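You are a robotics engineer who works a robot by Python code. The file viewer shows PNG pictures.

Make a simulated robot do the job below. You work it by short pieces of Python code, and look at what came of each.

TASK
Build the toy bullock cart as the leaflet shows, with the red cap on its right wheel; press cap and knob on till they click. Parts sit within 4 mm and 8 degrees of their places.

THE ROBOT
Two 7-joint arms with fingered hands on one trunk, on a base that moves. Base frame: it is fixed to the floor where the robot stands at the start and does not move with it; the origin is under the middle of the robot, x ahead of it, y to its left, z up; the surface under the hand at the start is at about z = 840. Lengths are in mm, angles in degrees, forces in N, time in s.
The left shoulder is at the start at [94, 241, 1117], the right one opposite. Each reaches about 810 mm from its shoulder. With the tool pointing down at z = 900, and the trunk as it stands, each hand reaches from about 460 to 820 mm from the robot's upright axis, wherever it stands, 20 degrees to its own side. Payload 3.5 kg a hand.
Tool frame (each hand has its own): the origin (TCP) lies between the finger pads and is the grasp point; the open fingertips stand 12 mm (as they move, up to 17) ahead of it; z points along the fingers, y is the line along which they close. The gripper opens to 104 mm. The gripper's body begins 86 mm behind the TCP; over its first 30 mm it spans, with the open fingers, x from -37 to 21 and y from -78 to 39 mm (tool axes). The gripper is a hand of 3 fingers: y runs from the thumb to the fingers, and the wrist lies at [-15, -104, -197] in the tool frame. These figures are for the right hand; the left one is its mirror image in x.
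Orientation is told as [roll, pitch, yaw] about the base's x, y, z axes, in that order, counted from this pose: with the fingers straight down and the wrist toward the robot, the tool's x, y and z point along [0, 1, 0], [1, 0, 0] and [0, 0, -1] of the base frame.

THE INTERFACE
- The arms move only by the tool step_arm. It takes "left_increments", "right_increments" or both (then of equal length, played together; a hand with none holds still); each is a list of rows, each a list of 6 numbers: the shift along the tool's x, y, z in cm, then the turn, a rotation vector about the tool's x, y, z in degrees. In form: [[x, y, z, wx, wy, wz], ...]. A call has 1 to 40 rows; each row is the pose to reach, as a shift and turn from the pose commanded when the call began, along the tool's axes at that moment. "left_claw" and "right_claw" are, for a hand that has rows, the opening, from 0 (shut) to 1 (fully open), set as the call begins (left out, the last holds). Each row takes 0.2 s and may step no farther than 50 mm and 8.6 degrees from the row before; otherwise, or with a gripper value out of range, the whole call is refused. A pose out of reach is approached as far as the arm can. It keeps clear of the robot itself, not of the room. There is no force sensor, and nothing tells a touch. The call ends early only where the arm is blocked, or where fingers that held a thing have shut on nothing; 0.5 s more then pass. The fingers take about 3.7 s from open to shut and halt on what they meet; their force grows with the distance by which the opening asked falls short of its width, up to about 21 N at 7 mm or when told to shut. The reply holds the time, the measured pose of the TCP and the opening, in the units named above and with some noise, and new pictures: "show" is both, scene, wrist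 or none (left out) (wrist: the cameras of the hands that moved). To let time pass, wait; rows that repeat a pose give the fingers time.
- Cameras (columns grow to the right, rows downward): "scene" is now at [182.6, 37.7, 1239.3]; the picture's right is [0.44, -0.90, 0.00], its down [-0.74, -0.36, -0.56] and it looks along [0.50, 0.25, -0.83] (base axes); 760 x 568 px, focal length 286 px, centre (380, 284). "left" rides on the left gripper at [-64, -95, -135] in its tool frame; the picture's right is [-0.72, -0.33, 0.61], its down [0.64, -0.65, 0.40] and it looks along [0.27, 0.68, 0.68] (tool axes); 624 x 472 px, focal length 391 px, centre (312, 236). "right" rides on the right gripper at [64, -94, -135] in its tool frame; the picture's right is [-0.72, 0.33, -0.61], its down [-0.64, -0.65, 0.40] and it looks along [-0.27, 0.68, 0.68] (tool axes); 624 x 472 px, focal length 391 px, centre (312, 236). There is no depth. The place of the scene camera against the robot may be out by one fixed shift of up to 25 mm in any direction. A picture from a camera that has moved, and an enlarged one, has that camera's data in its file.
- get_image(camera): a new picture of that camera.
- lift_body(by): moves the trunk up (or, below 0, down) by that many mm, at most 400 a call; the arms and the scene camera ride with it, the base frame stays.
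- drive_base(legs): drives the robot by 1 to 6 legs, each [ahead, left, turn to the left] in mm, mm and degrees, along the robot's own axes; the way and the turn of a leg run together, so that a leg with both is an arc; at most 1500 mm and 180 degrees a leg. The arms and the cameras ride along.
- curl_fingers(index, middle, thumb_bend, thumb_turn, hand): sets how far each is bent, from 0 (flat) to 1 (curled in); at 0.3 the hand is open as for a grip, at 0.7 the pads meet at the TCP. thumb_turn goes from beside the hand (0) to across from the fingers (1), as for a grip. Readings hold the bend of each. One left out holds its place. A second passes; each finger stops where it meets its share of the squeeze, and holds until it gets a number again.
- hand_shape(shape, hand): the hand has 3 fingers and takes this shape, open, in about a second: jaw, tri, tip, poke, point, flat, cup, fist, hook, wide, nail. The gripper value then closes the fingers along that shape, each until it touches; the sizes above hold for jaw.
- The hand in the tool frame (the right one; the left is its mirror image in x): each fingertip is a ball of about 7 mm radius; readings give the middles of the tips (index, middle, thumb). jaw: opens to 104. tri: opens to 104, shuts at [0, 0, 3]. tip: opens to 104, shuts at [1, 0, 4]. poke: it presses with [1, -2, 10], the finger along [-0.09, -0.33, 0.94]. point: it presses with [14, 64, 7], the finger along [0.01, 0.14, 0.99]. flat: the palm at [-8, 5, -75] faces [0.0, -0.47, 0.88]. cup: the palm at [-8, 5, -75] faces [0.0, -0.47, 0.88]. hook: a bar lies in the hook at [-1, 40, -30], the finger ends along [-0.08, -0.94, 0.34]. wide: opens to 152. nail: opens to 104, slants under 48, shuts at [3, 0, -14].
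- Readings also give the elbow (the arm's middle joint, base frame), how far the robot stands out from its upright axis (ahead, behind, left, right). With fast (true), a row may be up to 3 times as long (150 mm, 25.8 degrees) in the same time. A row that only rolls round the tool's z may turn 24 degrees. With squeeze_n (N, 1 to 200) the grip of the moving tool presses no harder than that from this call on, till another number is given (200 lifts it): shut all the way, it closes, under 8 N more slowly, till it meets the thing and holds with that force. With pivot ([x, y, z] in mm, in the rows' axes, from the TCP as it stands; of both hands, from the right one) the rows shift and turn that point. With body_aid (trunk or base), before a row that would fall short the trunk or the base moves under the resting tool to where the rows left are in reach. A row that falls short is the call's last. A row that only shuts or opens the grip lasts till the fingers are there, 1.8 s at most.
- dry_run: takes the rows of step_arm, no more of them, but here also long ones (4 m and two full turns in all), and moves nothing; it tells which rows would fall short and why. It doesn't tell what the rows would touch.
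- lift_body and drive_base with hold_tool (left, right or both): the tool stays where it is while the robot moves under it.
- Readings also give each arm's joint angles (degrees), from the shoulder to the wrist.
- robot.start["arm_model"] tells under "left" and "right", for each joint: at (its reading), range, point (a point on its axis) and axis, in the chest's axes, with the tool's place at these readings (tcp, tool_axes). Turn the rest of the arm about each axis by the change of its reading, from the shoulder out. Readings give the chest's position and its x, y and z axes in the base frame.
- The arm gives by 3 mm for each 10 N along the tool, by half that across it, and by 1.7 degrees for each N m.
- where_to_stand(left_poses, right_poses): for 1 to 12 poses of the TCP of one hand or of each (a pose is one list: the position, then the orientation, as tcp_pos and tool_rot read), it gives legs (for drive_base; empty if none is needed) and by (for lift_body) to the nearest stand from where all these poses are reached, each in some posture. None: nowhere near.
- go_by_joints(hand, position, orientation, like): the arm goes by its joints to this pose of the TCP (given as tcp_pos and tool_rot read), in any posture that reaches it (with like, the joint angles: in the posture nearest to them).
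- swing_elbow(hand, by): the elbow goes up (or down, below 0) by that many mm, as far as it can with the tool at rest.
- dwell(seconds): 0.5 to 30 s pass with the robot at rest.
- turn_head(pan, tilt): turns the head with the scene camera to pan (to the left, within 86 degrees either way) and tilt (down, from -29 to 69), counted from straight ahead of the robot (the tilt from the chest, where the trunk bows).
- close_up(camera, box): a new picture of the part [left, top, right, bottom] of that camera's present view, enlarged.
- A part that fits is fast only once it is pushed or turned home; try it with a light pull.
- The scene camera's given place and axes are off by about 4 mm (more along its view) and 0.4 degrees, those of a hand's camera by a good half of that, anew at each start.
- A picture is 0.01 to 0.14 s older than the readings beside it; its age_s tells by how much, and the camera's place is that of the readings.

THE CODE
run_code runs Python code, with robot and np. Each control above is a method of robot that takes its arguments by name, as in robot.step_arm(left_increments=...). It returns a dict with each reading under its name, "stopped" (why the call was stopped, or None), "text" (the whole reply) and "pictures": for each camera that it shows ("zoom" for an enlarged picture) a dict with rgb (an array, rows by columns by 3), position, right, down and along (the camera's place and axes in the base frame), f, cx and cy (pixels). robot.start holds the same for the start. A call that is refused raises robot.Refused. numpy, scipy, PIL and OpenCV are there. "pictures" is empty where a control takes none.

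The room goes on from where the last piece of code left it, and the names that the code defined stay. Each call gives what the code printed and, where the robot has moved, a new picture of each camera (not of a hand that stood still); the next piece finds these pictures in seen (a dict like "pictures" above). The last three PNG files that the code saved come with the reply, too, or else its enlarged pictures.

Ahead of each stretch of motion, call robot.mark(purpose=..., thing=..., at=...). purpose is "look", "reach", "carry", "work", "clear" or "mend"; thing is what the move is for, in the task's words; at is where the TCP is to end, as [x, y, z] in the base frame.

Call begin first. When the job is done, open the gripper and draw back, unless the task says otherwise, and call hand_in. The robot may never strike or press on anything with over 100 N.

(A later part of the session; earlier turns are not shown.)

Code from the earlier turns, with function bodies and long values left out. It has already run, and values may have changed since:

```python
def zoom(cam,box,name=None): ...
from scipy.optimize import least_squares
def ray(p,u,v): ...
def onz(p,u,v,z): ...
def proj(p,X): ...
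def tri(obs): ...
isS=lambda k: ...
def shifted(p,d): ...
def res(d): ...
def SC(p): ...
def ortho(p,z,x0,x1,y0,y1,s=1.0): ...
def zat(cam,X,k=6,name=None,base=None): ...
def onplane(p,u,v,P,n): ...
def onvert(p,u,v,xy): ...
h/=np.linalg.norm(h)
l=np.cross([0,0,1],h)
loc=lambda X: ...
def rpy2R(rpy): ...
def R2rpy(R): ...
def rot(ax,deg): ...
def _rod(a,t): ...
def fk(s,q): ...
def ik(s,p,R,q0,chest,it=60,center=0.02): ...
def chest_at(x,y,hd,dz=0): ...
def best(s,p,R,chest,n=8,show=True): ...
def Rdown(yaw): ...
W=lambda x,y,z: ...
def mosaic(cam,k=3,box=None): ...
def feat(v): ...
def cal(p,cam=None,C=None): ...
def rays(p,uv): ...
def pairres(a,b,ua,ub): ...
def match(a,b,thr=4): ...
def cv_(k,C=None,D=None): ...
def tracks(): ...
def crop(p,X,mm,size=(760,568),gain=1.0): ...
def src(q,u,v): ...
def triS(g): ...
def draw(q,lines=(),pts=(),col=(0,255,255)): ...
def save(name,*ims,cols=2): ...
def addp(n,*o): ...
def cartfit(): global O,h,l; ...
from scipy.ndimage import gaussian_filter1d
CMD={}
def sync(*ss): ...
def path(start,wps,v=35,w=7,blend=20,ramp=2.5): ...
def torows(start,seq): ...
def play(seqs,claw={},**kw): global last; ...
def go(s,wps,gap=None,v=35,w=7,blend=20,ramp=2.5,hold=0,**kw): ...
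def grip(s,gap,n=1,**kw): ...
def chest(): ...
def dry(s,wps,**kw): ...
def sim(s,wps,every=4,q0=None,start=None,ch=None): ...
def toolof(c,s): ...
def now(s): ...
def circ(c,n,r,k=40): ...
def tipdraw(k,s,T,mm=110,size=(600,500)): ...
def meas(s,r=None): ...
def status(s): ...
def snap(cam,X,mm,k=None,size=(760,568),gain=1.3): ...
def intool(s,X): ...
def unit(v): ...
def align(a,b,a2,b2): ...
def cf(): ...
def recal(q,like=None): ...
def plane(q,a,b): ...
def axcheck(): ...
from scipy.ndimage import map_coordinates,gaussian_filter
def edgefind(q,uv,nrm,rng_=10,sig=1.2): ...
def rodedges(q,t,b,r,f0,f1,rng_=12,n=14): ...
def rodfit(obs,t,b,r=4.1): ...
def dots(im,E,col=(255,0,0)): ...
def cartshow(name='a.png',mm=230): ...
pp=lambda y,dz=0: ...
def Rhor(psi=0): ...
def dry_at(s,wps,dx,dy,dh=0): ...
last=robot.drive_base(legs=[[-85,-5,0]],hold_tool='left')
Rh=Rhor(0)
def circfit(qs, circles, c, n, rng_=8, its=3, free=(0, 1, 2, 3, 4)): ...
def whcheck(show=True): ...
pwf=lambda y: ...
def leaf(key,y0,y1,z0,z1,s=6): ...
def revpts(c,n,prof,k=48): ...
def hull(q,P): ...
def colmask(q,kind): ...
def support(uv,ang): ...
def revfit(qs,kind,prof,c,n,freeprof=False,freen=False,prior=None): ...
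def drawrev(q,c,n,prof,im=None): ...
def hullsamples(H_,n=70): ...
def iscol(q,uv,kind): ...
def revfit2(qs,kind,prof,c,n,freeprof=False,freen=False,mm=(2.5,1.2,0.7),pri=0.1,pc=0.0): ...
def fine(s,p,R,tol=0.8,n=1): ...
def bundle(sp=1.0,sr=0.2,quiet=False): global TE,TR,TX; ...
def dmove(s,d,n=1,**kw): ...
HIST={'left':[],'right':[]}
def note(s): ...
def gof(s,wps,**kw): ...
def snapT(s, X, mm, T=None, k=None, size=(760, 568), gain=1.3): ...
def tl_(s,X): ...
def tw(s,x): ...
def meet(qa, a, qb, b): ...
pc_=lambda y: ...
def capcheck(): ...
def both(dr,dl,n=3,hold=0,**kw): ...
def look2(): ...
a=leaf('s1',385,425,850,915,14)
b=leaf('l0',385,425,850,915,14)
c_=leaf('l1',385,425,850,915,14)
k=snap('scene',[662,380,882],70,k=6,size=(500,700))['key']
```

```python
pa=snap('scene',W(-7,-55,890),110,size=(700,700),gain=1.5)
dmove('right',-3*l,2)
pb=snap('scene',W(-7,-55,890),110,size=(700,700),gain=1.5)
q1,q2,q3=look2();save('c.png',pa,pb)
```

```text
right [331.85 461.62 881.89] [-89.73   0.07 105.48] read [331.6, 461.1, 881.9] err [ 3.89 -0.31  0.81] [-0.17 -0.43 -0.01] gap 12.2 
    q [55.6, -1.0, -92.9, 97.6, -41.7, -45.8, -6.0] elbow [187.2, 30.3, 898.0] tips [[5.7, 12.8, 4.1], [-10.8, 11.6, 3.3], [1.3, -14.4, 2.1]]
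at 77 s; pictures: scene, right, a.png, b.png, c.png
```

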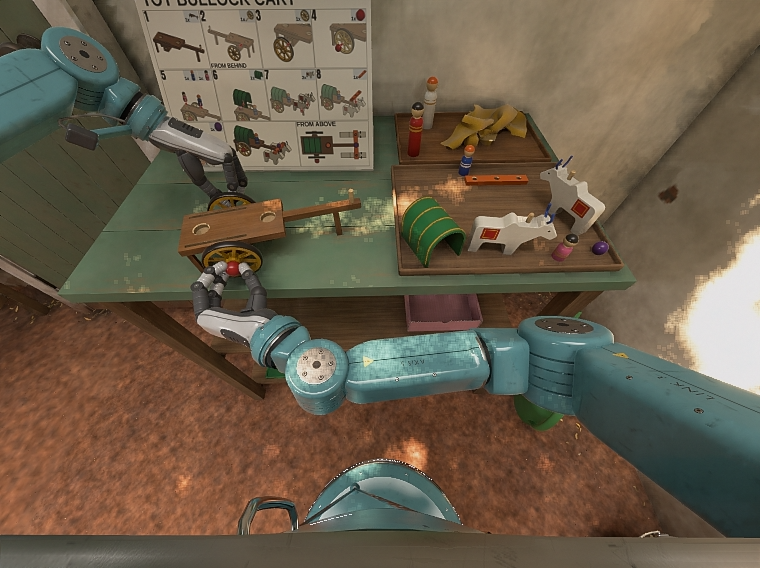

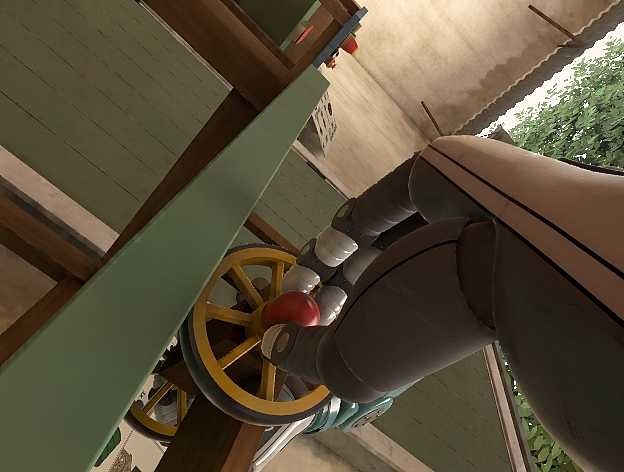

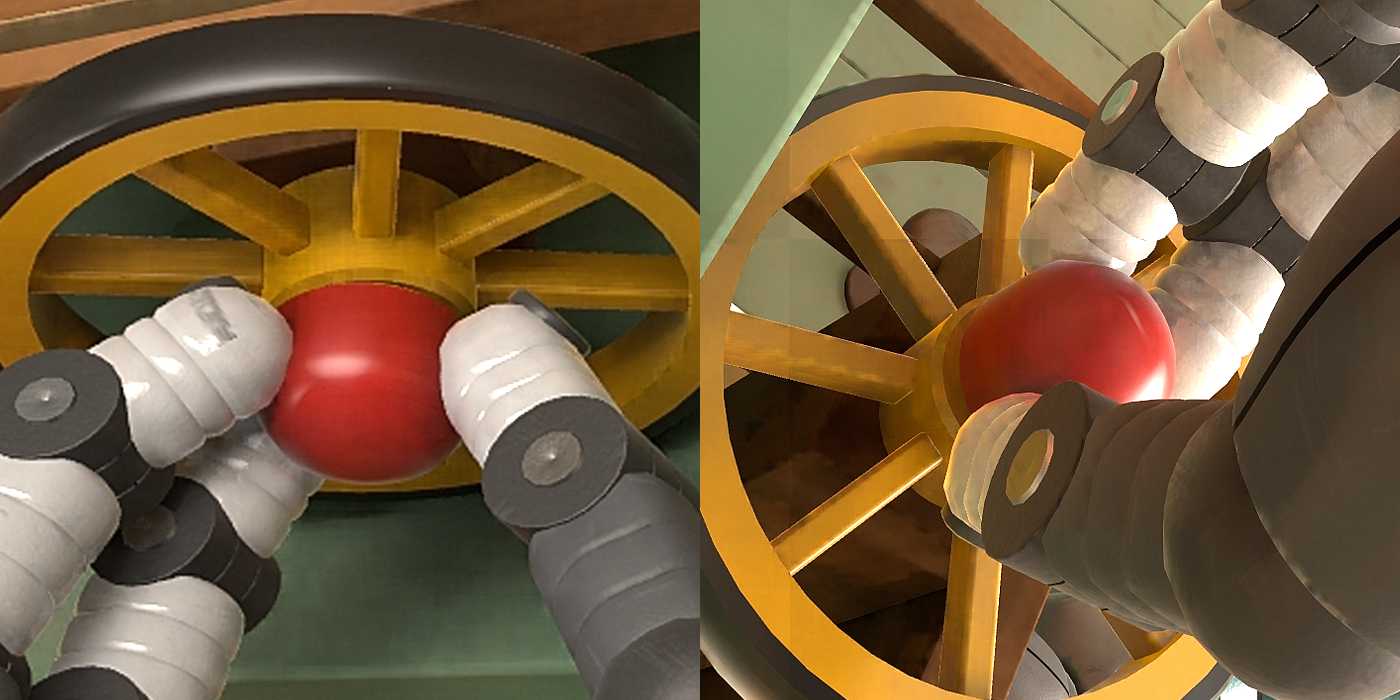

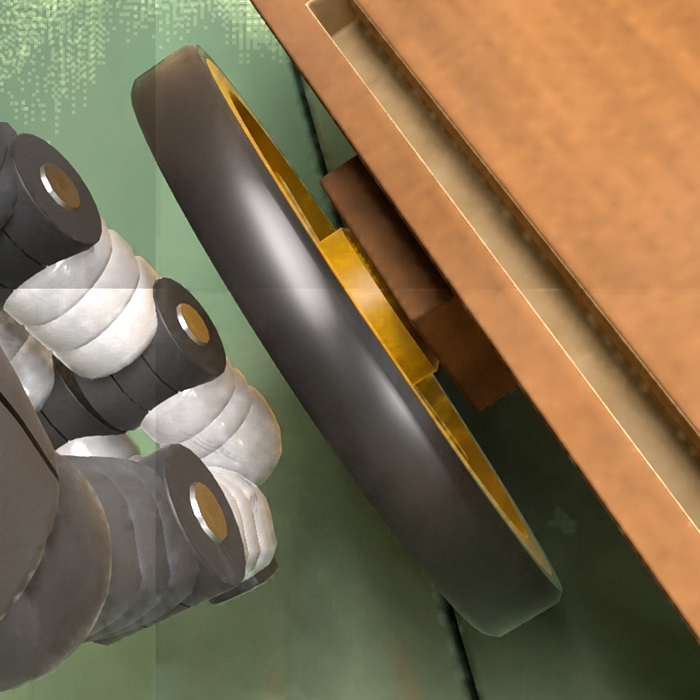

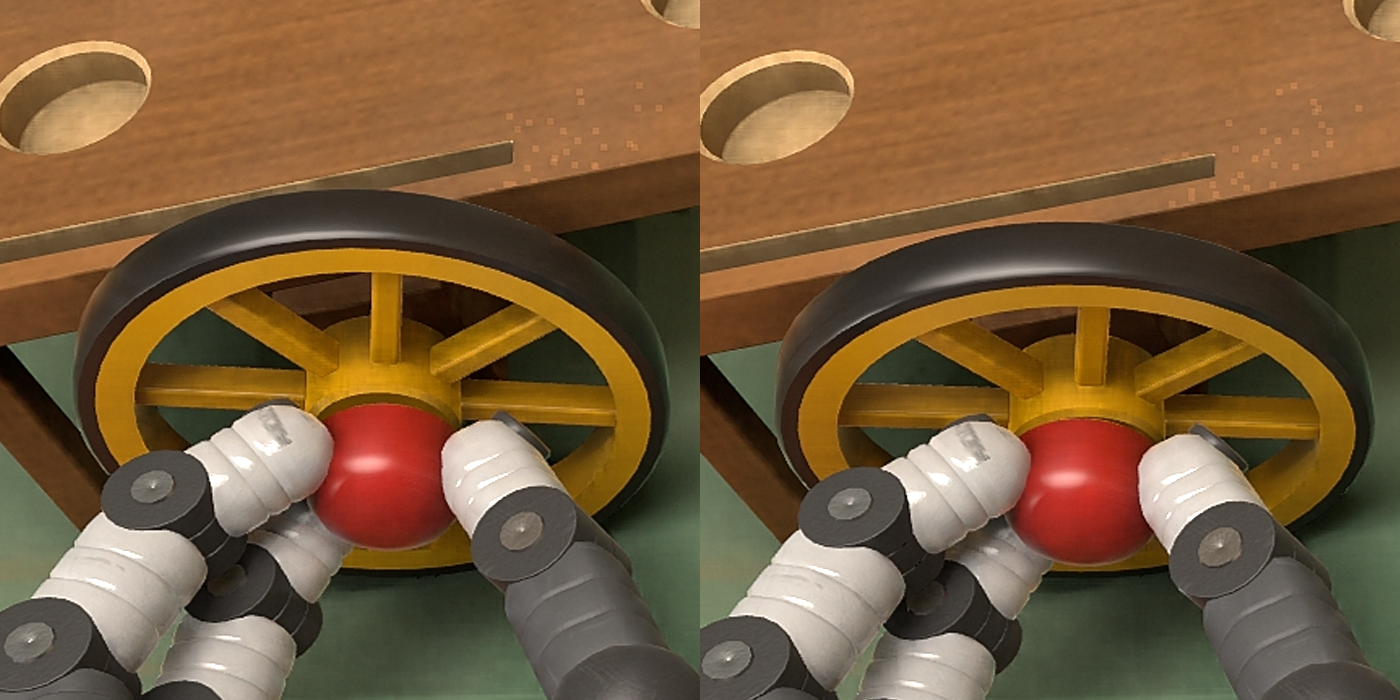

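```python
def wheelpose(c0,n0,cams=('scene','right'),rng_=22):
    qq=[snap(c,c0,115,size=(700,700),gain=1.5) for c in cams]
    c,n=c0,n0
    for it in range(3):
        obs=[]
        for q in qq:
            P=circ(c+2.7*n,n,39.0,91);uv=proj(q,P)[:-1];tg=np.roll(uv,-1,0)-np.roll(uv,1,0);tg/=np.linalg.norm(tg,axis=1,keepdims=True);N=tg[:,::-1]*[1,-1]
            if ((uv-uv.mean(0))*N).sum()<0:N=-N
            I=gaussian_filter(q['rgb'].astype(float),(1,1,0));Y=np.clip((I[...,0]+I[...,1])/2-I[...,2],0,None)/(I.max(2)+20);s=np.arange(-rng_,rng_,0.25)/(it+1)
            PP=uv[:,None]+N[:,None]*s[None,:,None]-.5;y=map_coordinates(Y,[PP[...,1],PP[...,0]],order=1);g=-gaussian_filter1d(y,3*(it+1),axis=1,order=1);i=g.argmax(1);ok=(y.max(1)>0.55)&(y[:,-1]<0.35)
            obs.append((q,(uv+N*s[i][:,None])[ok]))
        def f(x):
            C_=c+x[:3];Nn=unit(n+(x[3]*h+x[4]*np.array([0,0,1.]))/40);o=[]
            for q,e in obs:
                d=rays(q,e);cc=C_+2.7*Nn;P=q['position']+d*(((cc-q['position'])@Nn)/(d@Nn))[:,None];o+=list(np.linalg.norm(P-cc,axis=1)-39.0)
            return np.r_[o,(C_[2]-881.3)*np.ones(6)*0.3]
        s_=least_squares(f,np.zeros(5),loss='soft_l1',f_scale=0.15);c=c+s_.x[:3];n=unit(n+(s_.x[3]*h+s_.x[4]*np.array([0,0,1.]))/40)
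    print('wheel',loc(c),'toe/lean',np.degrees([n@h,n[2]]),np.median(abs(s_.fun)))
    save('a.png',*[dots(draw(q,[circ(c+2.7*n,n,39.0)]),[e]) for q,e in obs]);return c,n
cw,nw=wheelpose(W(-5,-68,881.3),unit(l+[0,0,0.06]),cams=('scene',))
```

```text
wheel [ -3.82 -70.78 882.48] toe/lean [-0.   5.8] 0.06406205480538318
at 77 s; pictures: a.png
```

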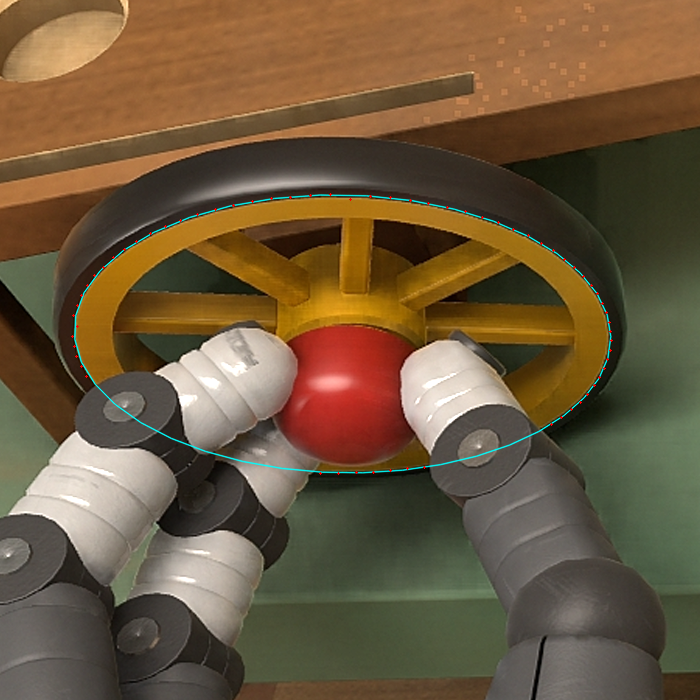

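```python
dmove('right',4.5*l,3)
q1,q2,q3=look2()
cw,nw=wheelpose(W(-5,-66,881.3),unit(l+[0,0,0.02]),cams=('scene',))
```

```text
right [334.62 462.79 882.44] [-89.6    0.03 105.52] read [333.5, 461.3, 881.1] err [ 2.32 -0.33  1.35] [-0.17 -0.29  0.03] gap 12.2 
    q [55.8, -1.1, -92.6, 97.1, -41.6, -45.3, -5.8] elbow [185.2, 30.1, 899.1] tips [[5.7, 12.8, 4.1], [-10.8, 11.6, 3.3], [1.3, -14.4, 2.1]]
wheel [ -3.26 -67.99 883.45] toe/lean [0.1  1.21] 0.060971029416730715
at 78 s; pictures: scene, b.png, a.png
```

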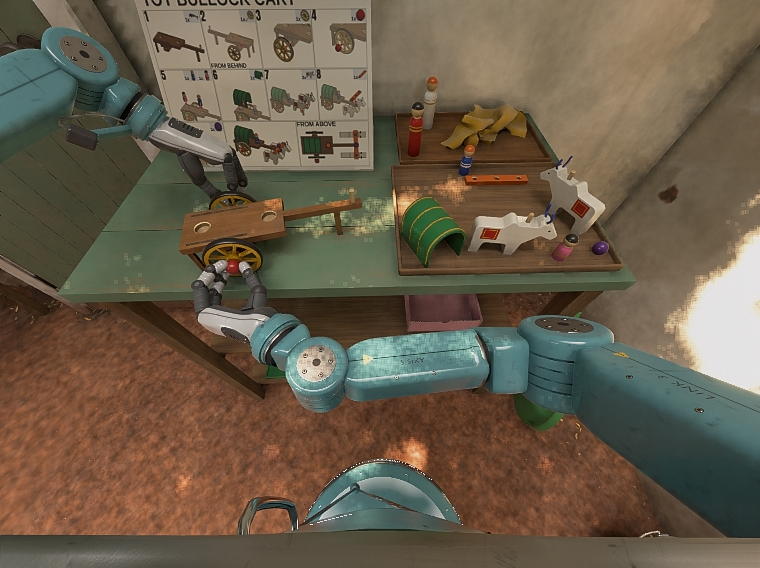

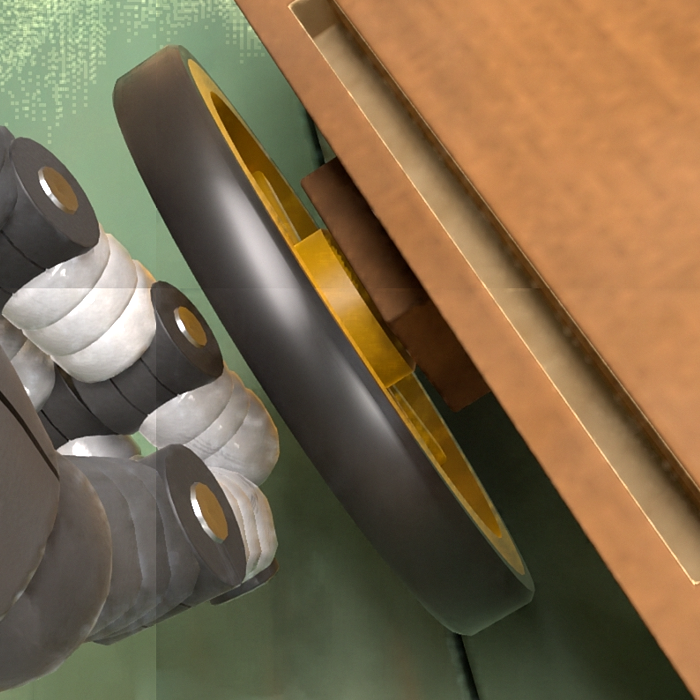

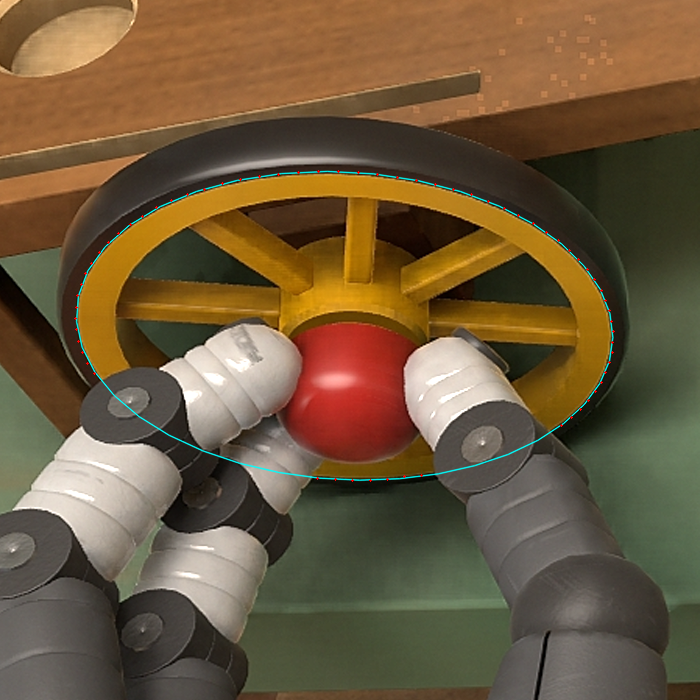

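```python
P_=[('pinkpick','right',[392,-62,880],Rdown(20)),('pinkput','right',[397,521,935],Rdown(58)),('bluepick','right',[623,63,885],Rdown(20)),('blueput','right',[425,423,940],Rdown(50)),
('bluepickL','left',[623,63,885],Rdown(-40)),('canpick','left',[413,155,885],Rdown(-64)),('canput','left',[404,498,945],Rdown(15)),('canhi','left',[404,498,1030],Rdown(15)),
('b1pick','right',[410,45,900],Rdown(0)),('b2pick','right',[475,-105,900],Rdown(116)),('bL','right',W(155,46,900),Rdown(15)),('bR','right',W(155,-46,900),Rdown(15)),
('ypick','right',[592,0,858],Rdown(0)),('yput','right',W(191,0,925),Rdown(105)),('kpick','right',[399,-133,858],Rdown(0)),('kput','right',W(191,0,935),Rdown(15))]
for stand in [(-111,237,0),(-45,260,0),(-55,245,10),(-70,235,14)]:
    o=[]
    for n,s_,p,R in P_:
        b=[x for x in best(s_,p,R,chest_at(*stand),n=3,show=False) if x[1][5]<0];o.append('%s %s'%(n,'%.0f/%.0f'%(b[0][0],b[0][1][3]) if b else '--'))
    print(stand,'; '.join(o))
qp=[crop(k,[392,-64,872],75,(450,550),1.4) for k in('s0','s1','s4')]+[crop(k,[623,62,876],75,(450,550),1.4) for k in('s0','l4','r1')]
save('a.png',*qp,cols=3)
qc=[crop(k,[413,155,880],150,(700,700),1.4) for k in('s0','s1')];save('b.png',*qc)
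qb=[crop(k,[412,25,895],150,(900,600),1.3) for k in('s0','s1')];save('c.png',*qb,cols=1)
```

```text
(-111, 237, 0) pinkpick 23/121; pinkput --; bluepick 43/50; blueput 14/68; bluepickL --; canpick 35/88; canput 19/125; canhi 23/121; b1pick 20/124; b2pick --; bL 18/66; bR 28/96; ypick 49/70; yput 21/44; kpick 26/118; kput 30/87
(-45, 260, 0) pinkpick 11/133; pinkput 4/70; bluepick 49/79; blueput 22/90; bluepickL --; canpick 34/101; canput 4/140; canhi 9/135; b1pick 5/139; b2pick 12/60; bL 27/90; bR 30/113; ypick 45/92; yput 36/77; kpick 15/129; kput 34/106
(-55, 245, 10) pinkpick 6/138; pinkput 15/78; bluepick 48/89; blueput 32/98; bluepickL --; canpick 23/88; canput 16/128; canhi 20/124; b1pick --; b2pick 13/71; bL 32/98; bR 25/119; ypick 44/100; yput 39/87; kpick 11/133; kput 31/113
(-70, 235, 14) pinkpick 6/138; pinkput 19/78; bluepick 49/89; blueput 36/98; bluepickL --; canpick 17/80; canput 23/121; canhi 28/116; b1pick --; b2pick 19/71; bL 32/98; bR 25/119; ypick 43/101; yput 38/87; kpick 11/133; kput 31/113
at 78 s; pictures: a.png, b.png, c.png
```

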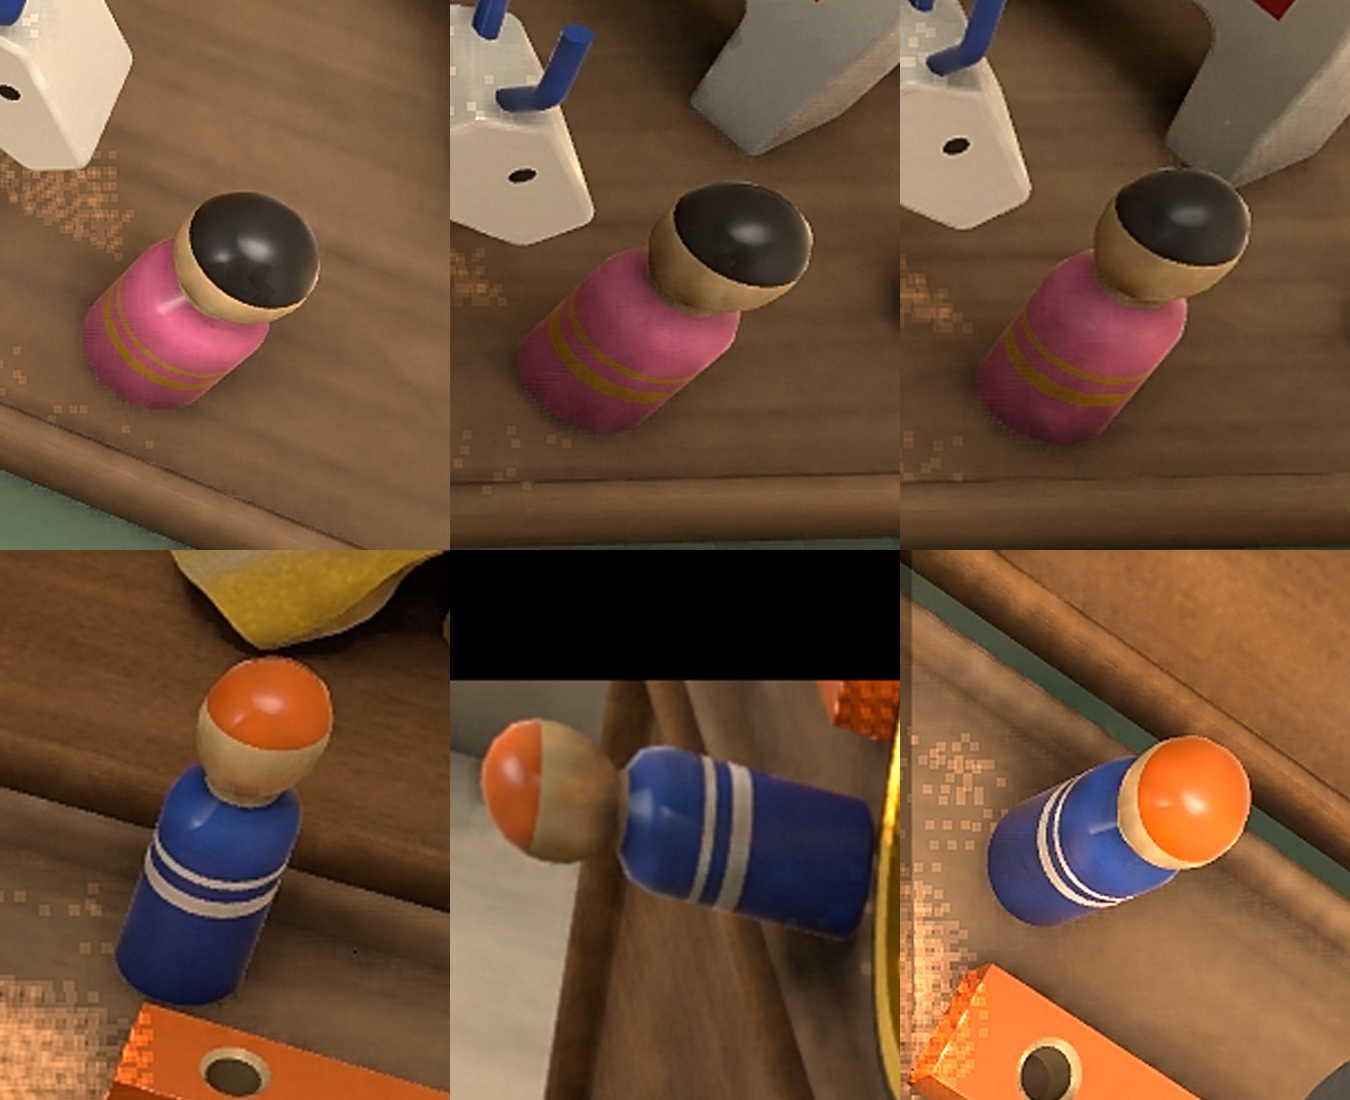

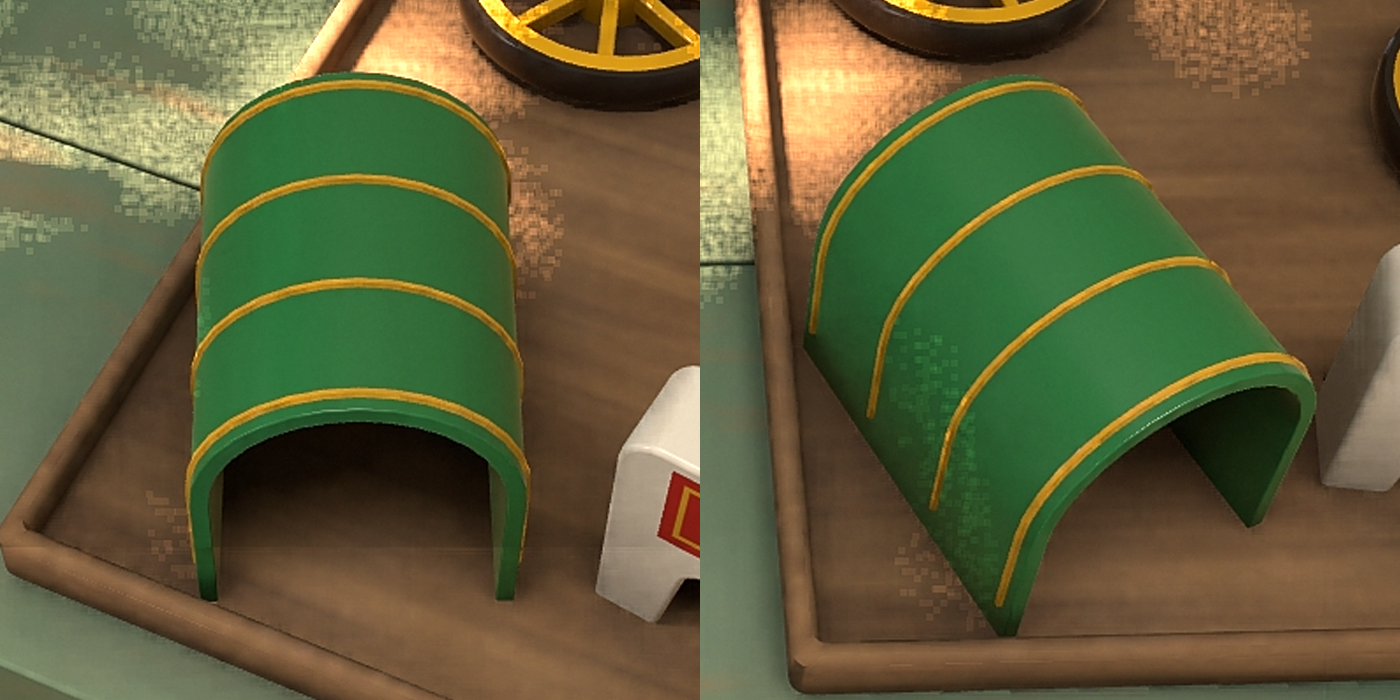

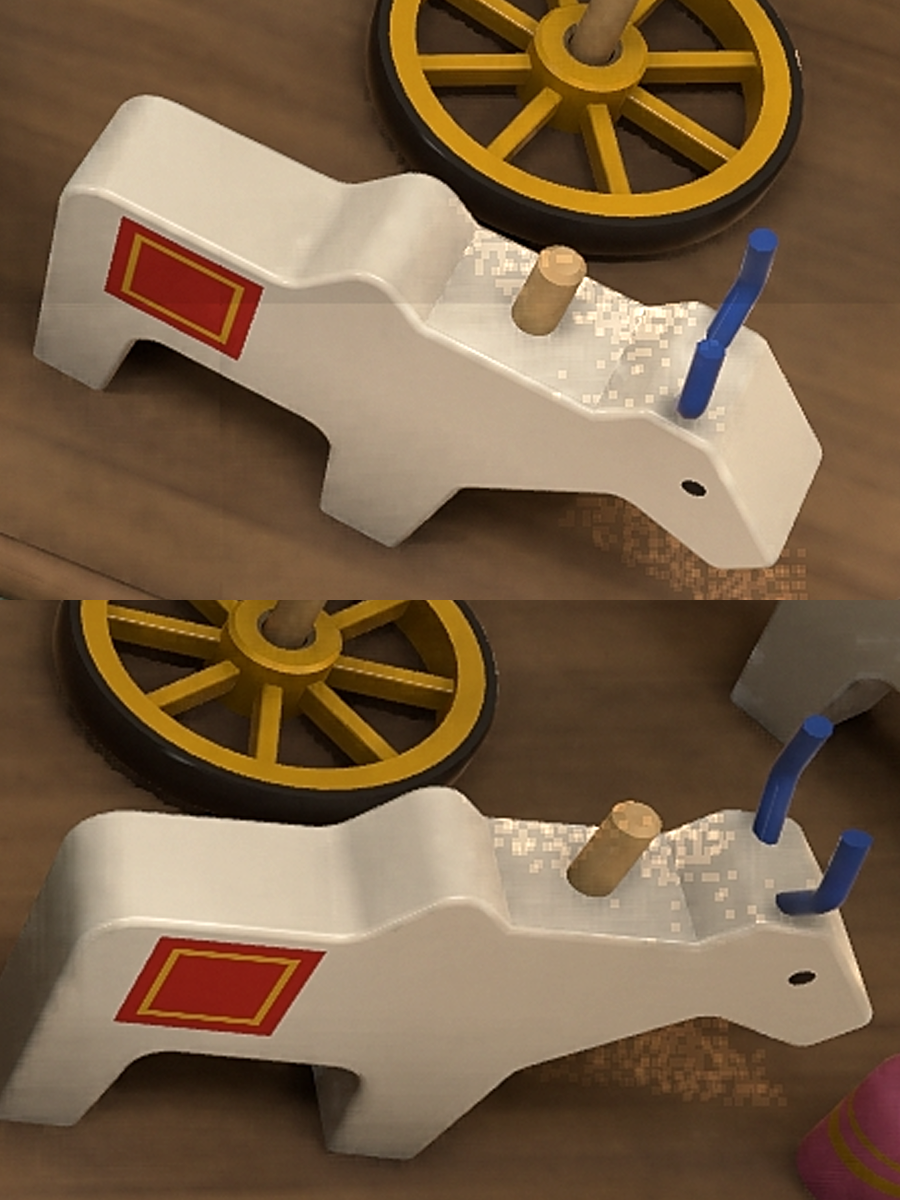

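```python
ph,e=tri([(qp[0],246,258),(qp[1],281,247),(qp[2],272,235)]);print('pink head',ph,e)
bh,e=tri([(qp[3],265,178),(qp[4],104,241),(qp[5],284,253)]);print('blue head',bh,e)
pkc,_,PKP=revfit2(qp[:3],'pink',[(0,10.5),(1,11.3),(26,11.3),(30,10),(33,6)],np.r_[ph[:2],845.3],[0,0,1],True,pri=0.5);print(pkc,PKP)
blc,_,BLP=revfit2(qp[3:],'blue',[(0,10.5),(1,11.3),(34,11.3),(38,10),(41,6)],np.r_[bh[:2],845.3],[0,0,1],True,pri=0.5);print(blc,BLP)
CN=[tri([(qc[0],*a),(qc[1],*b)]) for a,b in [((201,601),(301,637)),((217,601),(317,632)),((497,600),(548,528)),((515,600),(562,523))]];print(CN)
cfar=onz(qc[1],103,347,845.5);print(cfar,onz(qc[1],301,637,845.5))
B1={n:tri([(qb[0],*a),(qb[1],b[0],b[1]-600)]) for n,a,b in [('TR',(122,217),(160,936)),('TF',(264,287),(327,951)),('BF',(239,360),(273,1036)),('BR',(105,290),(114,1020)),('peg',(563,266),(637,821)),('eye',(694,488),(802,977)),('hL',(763,240),(817,726)),('hR',(710,351),(855,841)),('neck',(425,325),(510,925)),('pegb',(536,314),(593,876))]}
for n in B1:print(n,*B1[n])
for stand in [(-95,285,0),(-85,270,3),(-80,280,3),(-90,265,7),(-100,250,12)]:
    o=[]
    for n,s_,p,R in P_:
        if n not in('pinkpick','pinkput','canpick','canput','b1pick','b2pick','kpick'):continue
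        b=[x for x in best(s_,p,R,chest_at(*stand),n=2,show=False) if x[1][5]<0];o.append('%s %s'%(n,'%.0f/%.0f'%(b[0][0],b[0][1][3]) if b else '--'))
    print(stand,'; '.join(o))
save('a.png',*[drawrev(q,pkc,[0,0,1],PKP) for q in qp[:3]],*[drawrev(q,blc,[0,0,1],BLP) for q in qp[3:]],cols=3)
```

```text
pink head [387.45 -62.1  886.81] [0.06, 0.14, 0.15]
blue head [623.01  61.31 895.82] [0.27, 0.2, 0.13]
rev res 0.047 [41, 44, 43]
[387.69 -62.03 845.34] [[ 0.   10.13]
 [ 0.93 11.07]
 [24.12 11.04]
 [27.83  9.53]
 [30.61  6.  ]]
rev res 0.111 [42, 45, 26]
[622.72  61.62 844.83] [[ 0.    9.7 ]
 [ 0.98 10.77]
 [33.33 11.1 ]
 [37.25  9.82]
 [40.2   5.99]]
[(array([361.44, 165.64, 845.76]), [0.47, 0.47]), (array([362.43, 162.25, 846.5 ]), [0.31, 0.31]), (array([389.33, 108.04, 845.59]), [0.02, 0.02]), (array([391.04, 104.56, 845.24]), [0.2, 0.2])]
[439.51 204.21 845.5 ] [362.11 165.59 845.5 ]
TR [398.39  79.1  903.03] [0.18, 0.18]
TF [395.16  53.35 903.53] [0.03, 0.03]
BF [394.87  53.25 880.11] [0.08, 0.08]
BR [398.34  78.99 879.76] [0.01, 0.01]
peg [402.76  12.93 926.96] [0.08, 0.08]
eye [386.99 -17.26 907.41] [0.1, 0.1]
hL [411.05 -11.06 939.18] [0.06, 0.06]
hR [389.    -8.44 938.86] [0.02, 0.02]
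neck [394.22  28.05 911.53] [0.07, 0.07]
pegb [402.64  13.09 913.21] [0.07, 0.07]
(-95, 285, 0) pinkpick 24/120; pinkput 7/65; canpick 27/84; canput 16/128; b1pick 16/128; b2pick --; kpick 29/115
(-85, 270, 3) pinkpick 18/126; pinkput 9/68; canpick 26/85; canput 16/128; b1pick 11/133; b2pick 7/42; kpick 23/121
(-80, 280, 3) pinkpick 19/125; pinkput 11/72; canpick 25/85; canput 15/129; b1pick 10/134; b2pick 7/42; kpick 23/121
(-90, 265, 7) pinkpick 17/127; pinkput 14/72; canpick 21/79; canput 21/123; b1pick 9/135; b2pick 9/48; kpick 21/123
(-100, 250, 12) pinkpick 14/130; pinkput 18/73; canpick 15/71; canput 29/115; b1pick 7/137; b2pick 10/54; kpick 19/125
at 78 s; pictures: a.png
```

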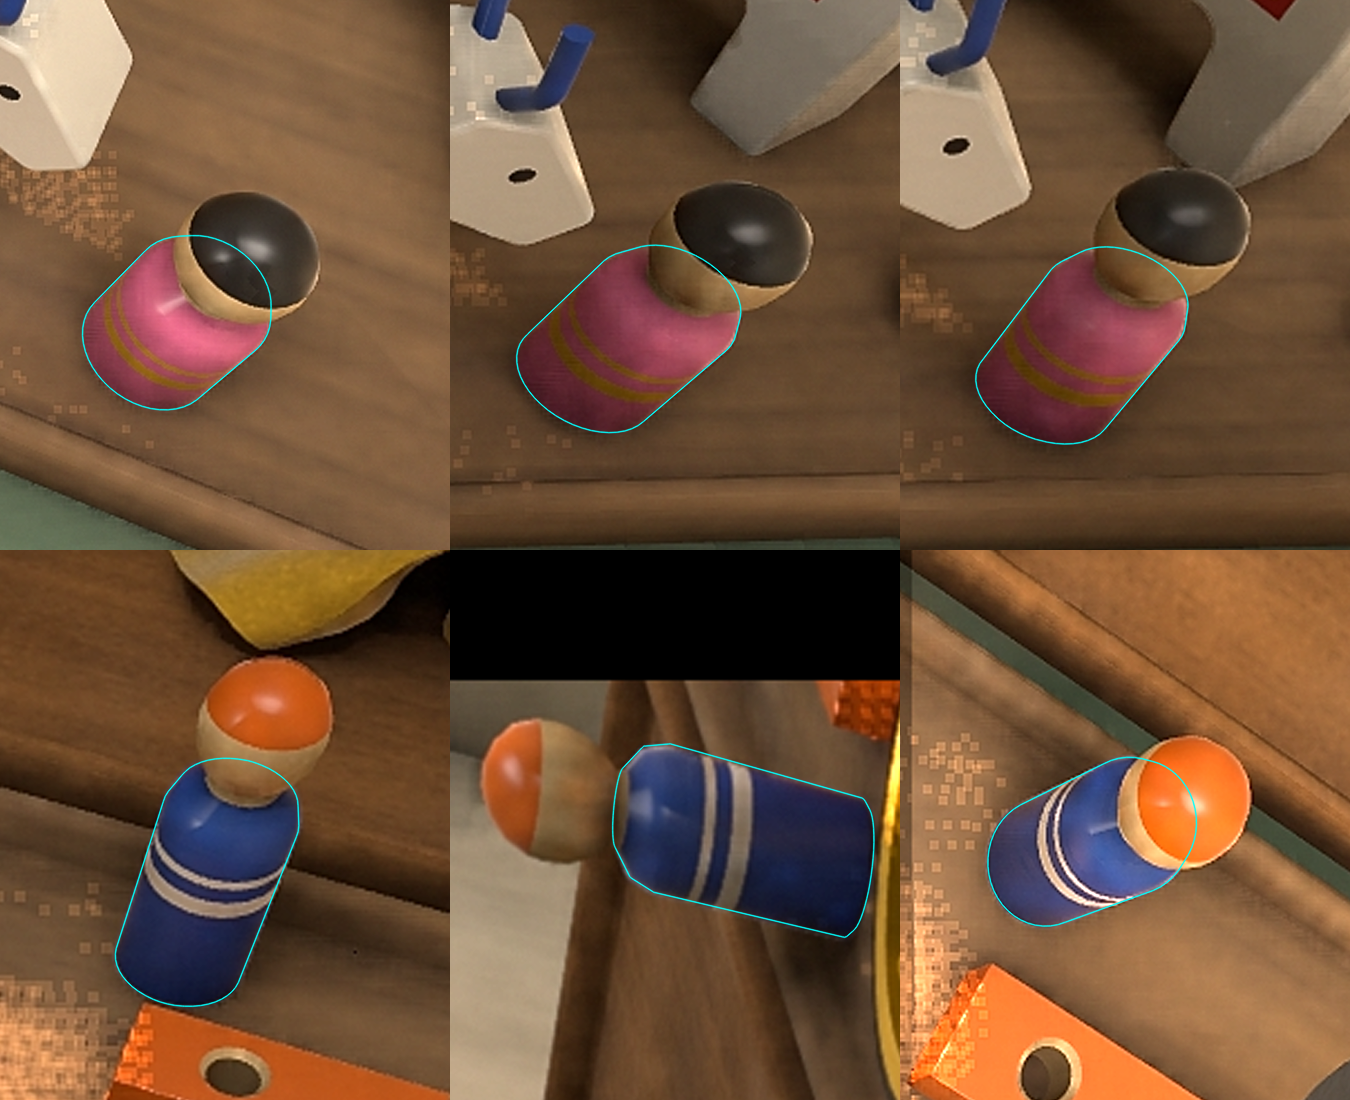

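```python
Rpk=Rdown(-5);ppk=np.r_[pkc[:2],870.3]+1.8*Rpk[:,0]+0.3*Rpk[:,1]
# the last presses showed the true command 2.2 mm farther along x than my chain
CMD['right']=(CMD['right'][0]+[1.8,-0.5,0.6],rot([0,1,0],-0.35)@CMD['right'][1]);HIST['right']=[]
CMD['left']=(CMD['left'][0]+[1.7,0,0],CMD['left'][1]);HIST['left']=[]
p,R=CMD['right']
wr=[(p-32*l,R),(W(5,-105,955),Rh),([430,230,1010],rot([0,1,0],-35)@Rdown(60)),(ppk+[0,0,115],Rpk),(ppk+[0,0,45],Rpk)]
dry('right',wr+[(ppk,Rpk)],blend=25)
for tgt in [[([397,521,975],Rdown(58)),([397,521,924],Rdown(58))],[([408,42,990],Rdown(-7)),([408,42,897],Rdown(-7))],[([480,-100,1010],Rdown(116)),([480,-103,897],Rdown(116))]]:
    dry_at('right',wr[2:3]+tgt,25,25,7)
```

```text
29 rows: every row is in reach
right fingertips at the last pose, as now bent (base frame): [[400.0, -55.0, 868.0], [397.0, -72.0, 869.0], [372.0, -58.0, 870.0]]
(25, 25, 7) 22 every row is in reach
(25, 25, 7) 26 every row is in reach
(25, 25, 7) 25 every row is in reach
at 78 s; pictures: scene
```

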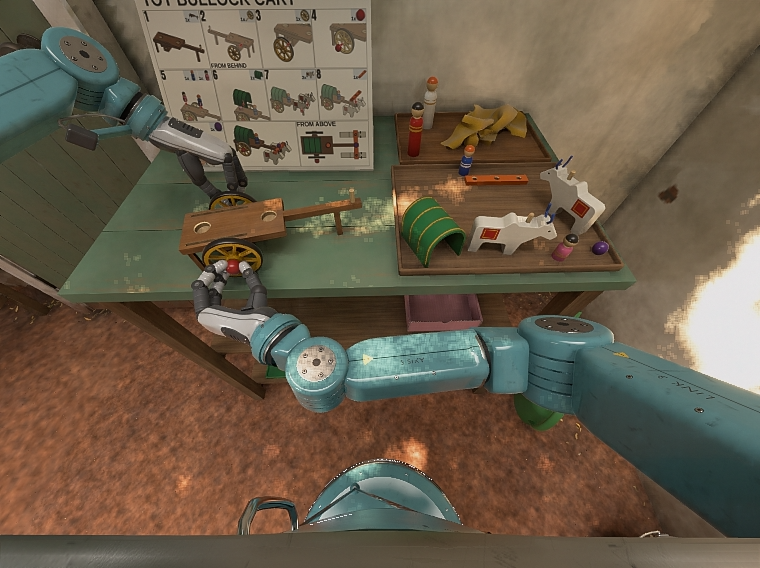

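```python
robot.mark(purpose='clear',thing='red cap',at=[float(a) for a in p-32*l])
grip('right',36)
robot.mark(purpose='reach',thing='pink doll',at=[float(a) for a in ppk])
pl,Rl=CMD['left']
ql=path(CMD['left'],[(pl+14*l+[0,0,8],Rl),([520,505,990],Rdown(-71))],v=20,blend=10)
play({'right':path(CMD['right'],wr,blend=25),'left':ql},{'left':92/104});note('right');note('left')
q1=snapT('right',pkc+[0,0,25],90,size=(700,700));q2=snap('scene',pkc+[0,0,45],130,size=(700,700))
tips=[tw('right',t) for t in last['right_fingertips']]
save('a.png',drawrev(q1,pkc,[0,0,1],PKP,draw(q1,[circ(ph,ph-q1['position'],10.2)])),draw(q2,[circ(t,t-q2['position'],6.7) for t in tips]))
```

```text
right [334.89 462.41 882.08] [-89.64   0.01 105.6 ] read [333.4, 462.9, 882.0] err [ 0.79 -0.21  0.39] [-0.13  0.03  0.11] gap 36.9 
    q [55.9, -1.1, -92.5, 97.0, -41.6, -45.2, -5.8] elbow [186.4, 30.2, 897.5] tips [[6.3, 24.7, 3.2], [-12.0, 23.5, 3.6], [-0.2, -26.8, 3.3]]
right [385.49 -58.1  915.64] [-0.06 -0.17 -5.12] read [386.9, -59.3, 916.7] err [-2.65  2.16  0.34] [-0.08 -0.16 -0.12] gap 37.1 
    q [54.0, 60.5, -33.5, 128.1, 48.3, -91.6, 52.7] elbow [106.2, -261.8, 1010.8] tips [[6.3, 24.7, 3.2], [-11.2, 24.8, 3.6], [0.3, -26.3, 3.6]]
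left [520.35 504.86 990.77] [  0.07  -0.39 -71.03] read [518.0, 504.7, 990.5] err [ 0.35 -0.14  0.77] [-0.35 -0.19 -0.03] gap 93.9 
    q [103.9, 40.6, -77.2, 56.1, 113.9, -80.8, -55.3] elbow [228.8, 650.0, 1129.8] tips [[-6.0, 53.3, 3.7], [11.0, 53.6, 4.4], [0.0, -54.4, 2.9]]
   rebased by [-1.95  1.56  0.87 -0.14 -0.12 -0.16]
   rebased by [-0.83 -0.22  0.63 -0.3  -0.19 -0.07]
at 85 s; pictures: scene, right, left, a.png
```

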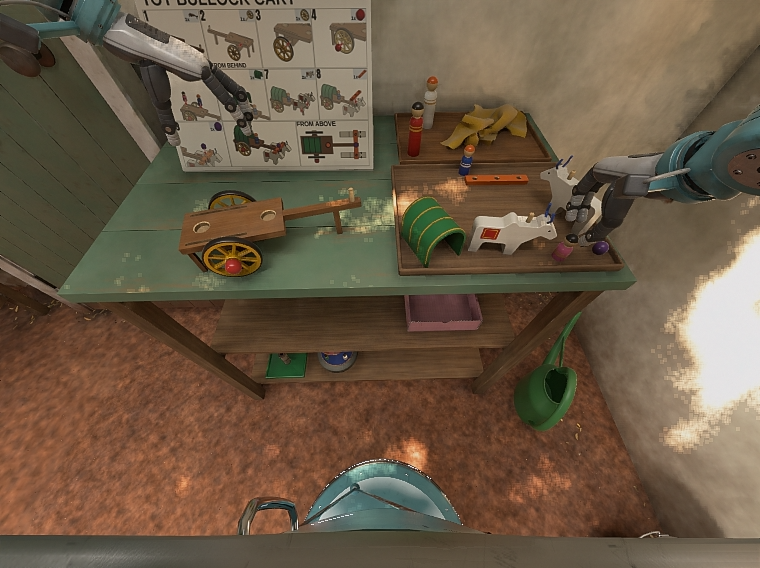

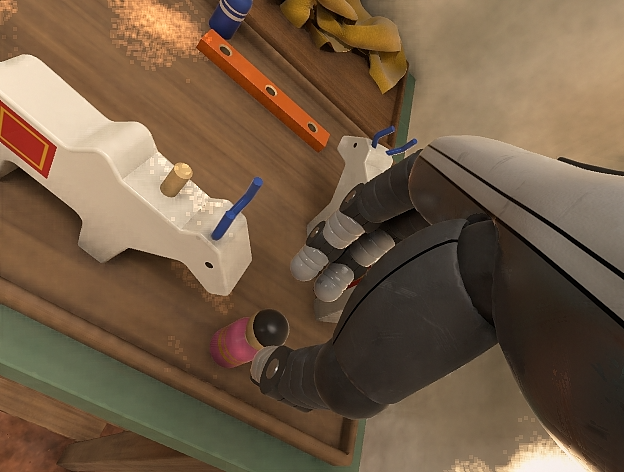

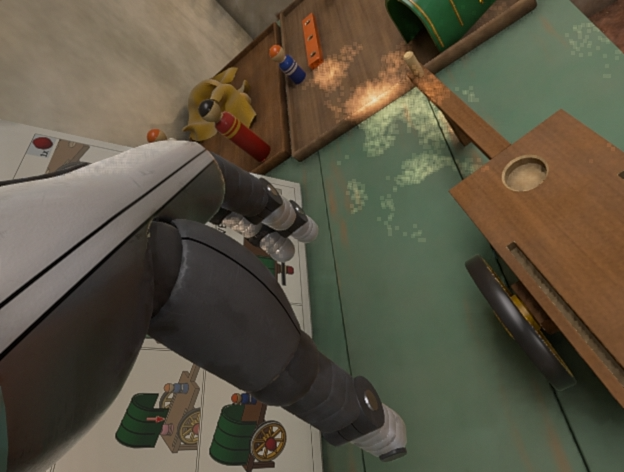

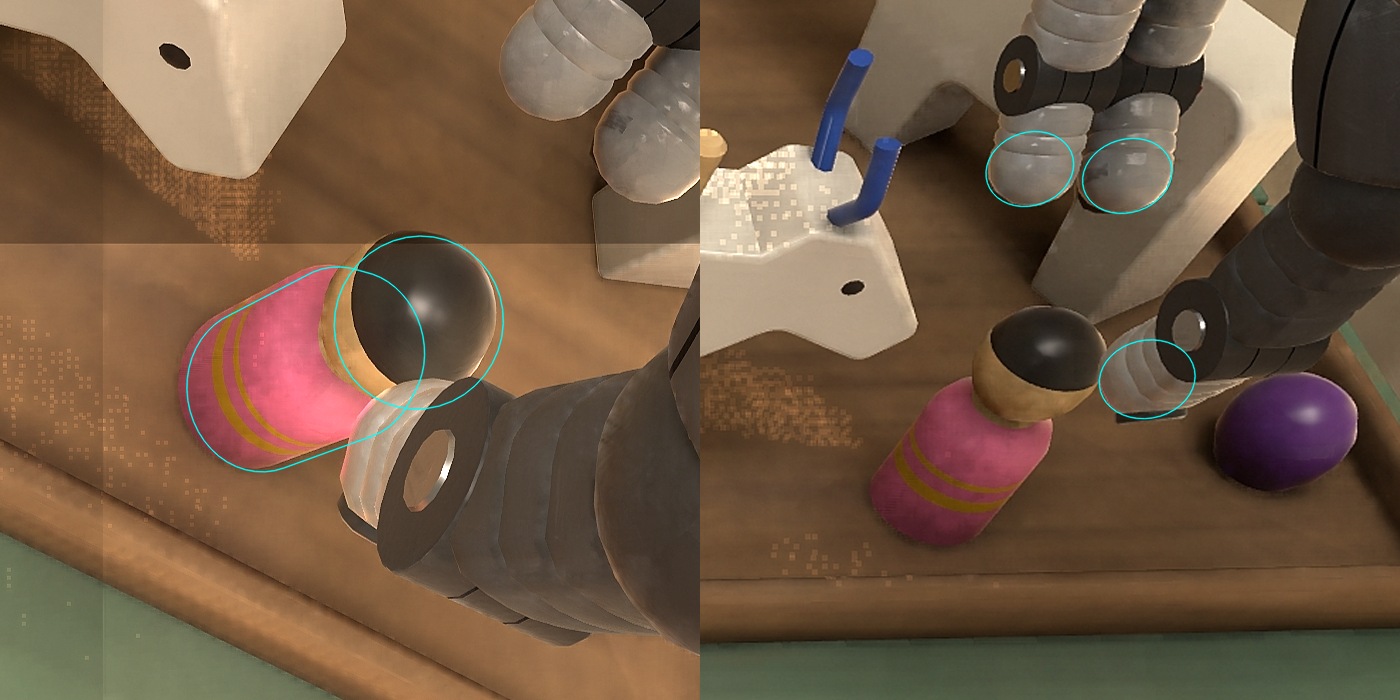

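```python
def shiftcmd(s,d):
    d=np.array(d,float);CMD[s]=(CMD[s][0]+d,CMD[s][1])
    for e in HIST[s]:e[0]=e[0]+d
    HIST[s]+=[[*CMD[s],*CMD[s]] for _ in range(3)]
shiftcmd('right',[0,-1,-0.3])
gof('right',[(ppk,Rpk)],v=16)
grip('right',0,squeeze_n=9)
q1=snapT('right',pkc+[0,0,25],80,size=(700,700));q2=snap('scene',pkc+[0,0,25],90,size=(700,700))
save('a.png',*[drawrev(q,pkc,[0,0,1],PKP,draw(q,[circ(ph,ph-q['position'],10.5)])) for q in(q1,q2)])
```

```text
right [387.36 -59.06 870.71] [-0.16 -0.08 -5.28] read [389.1, -59.7, 871.2] err [-0.78  1.21  0.41] [-0.17 -0.06 -0.28] gap 37.1 
    q [47.5, 60.6, -35.7, 126.8, 42.2, -85.1, 53.4] elbow [91.8, -258.6, 995.3] tips [[6.3, 24.7, 3.2], [-11.2, 24.8, 3.6], [0.3, -26.3, 3.6]]
   rebased by [ 0.02  0.46  0.27 -0.05 -0.02 -0.05]
right [387.36 -59.07 871.08] [-0.17 -0.12 -5.27] read [389.1, -59.7, 871.6] err [-0.8   0.74  0.52] [-0.13 -0.08 -0.21] gap 15.3 
    q [47.5, 60.6, -35.7, 126.8, 42.2, -85.1, 53.4] elbow [91.8, -258.6, 995.3] tips [[6.1, 12.6, 3.4], [-10.8, 13.3, 3.9], [0.9, -17.7, 3.0]]
at 89 s; pictures: scene, right, a.png
```

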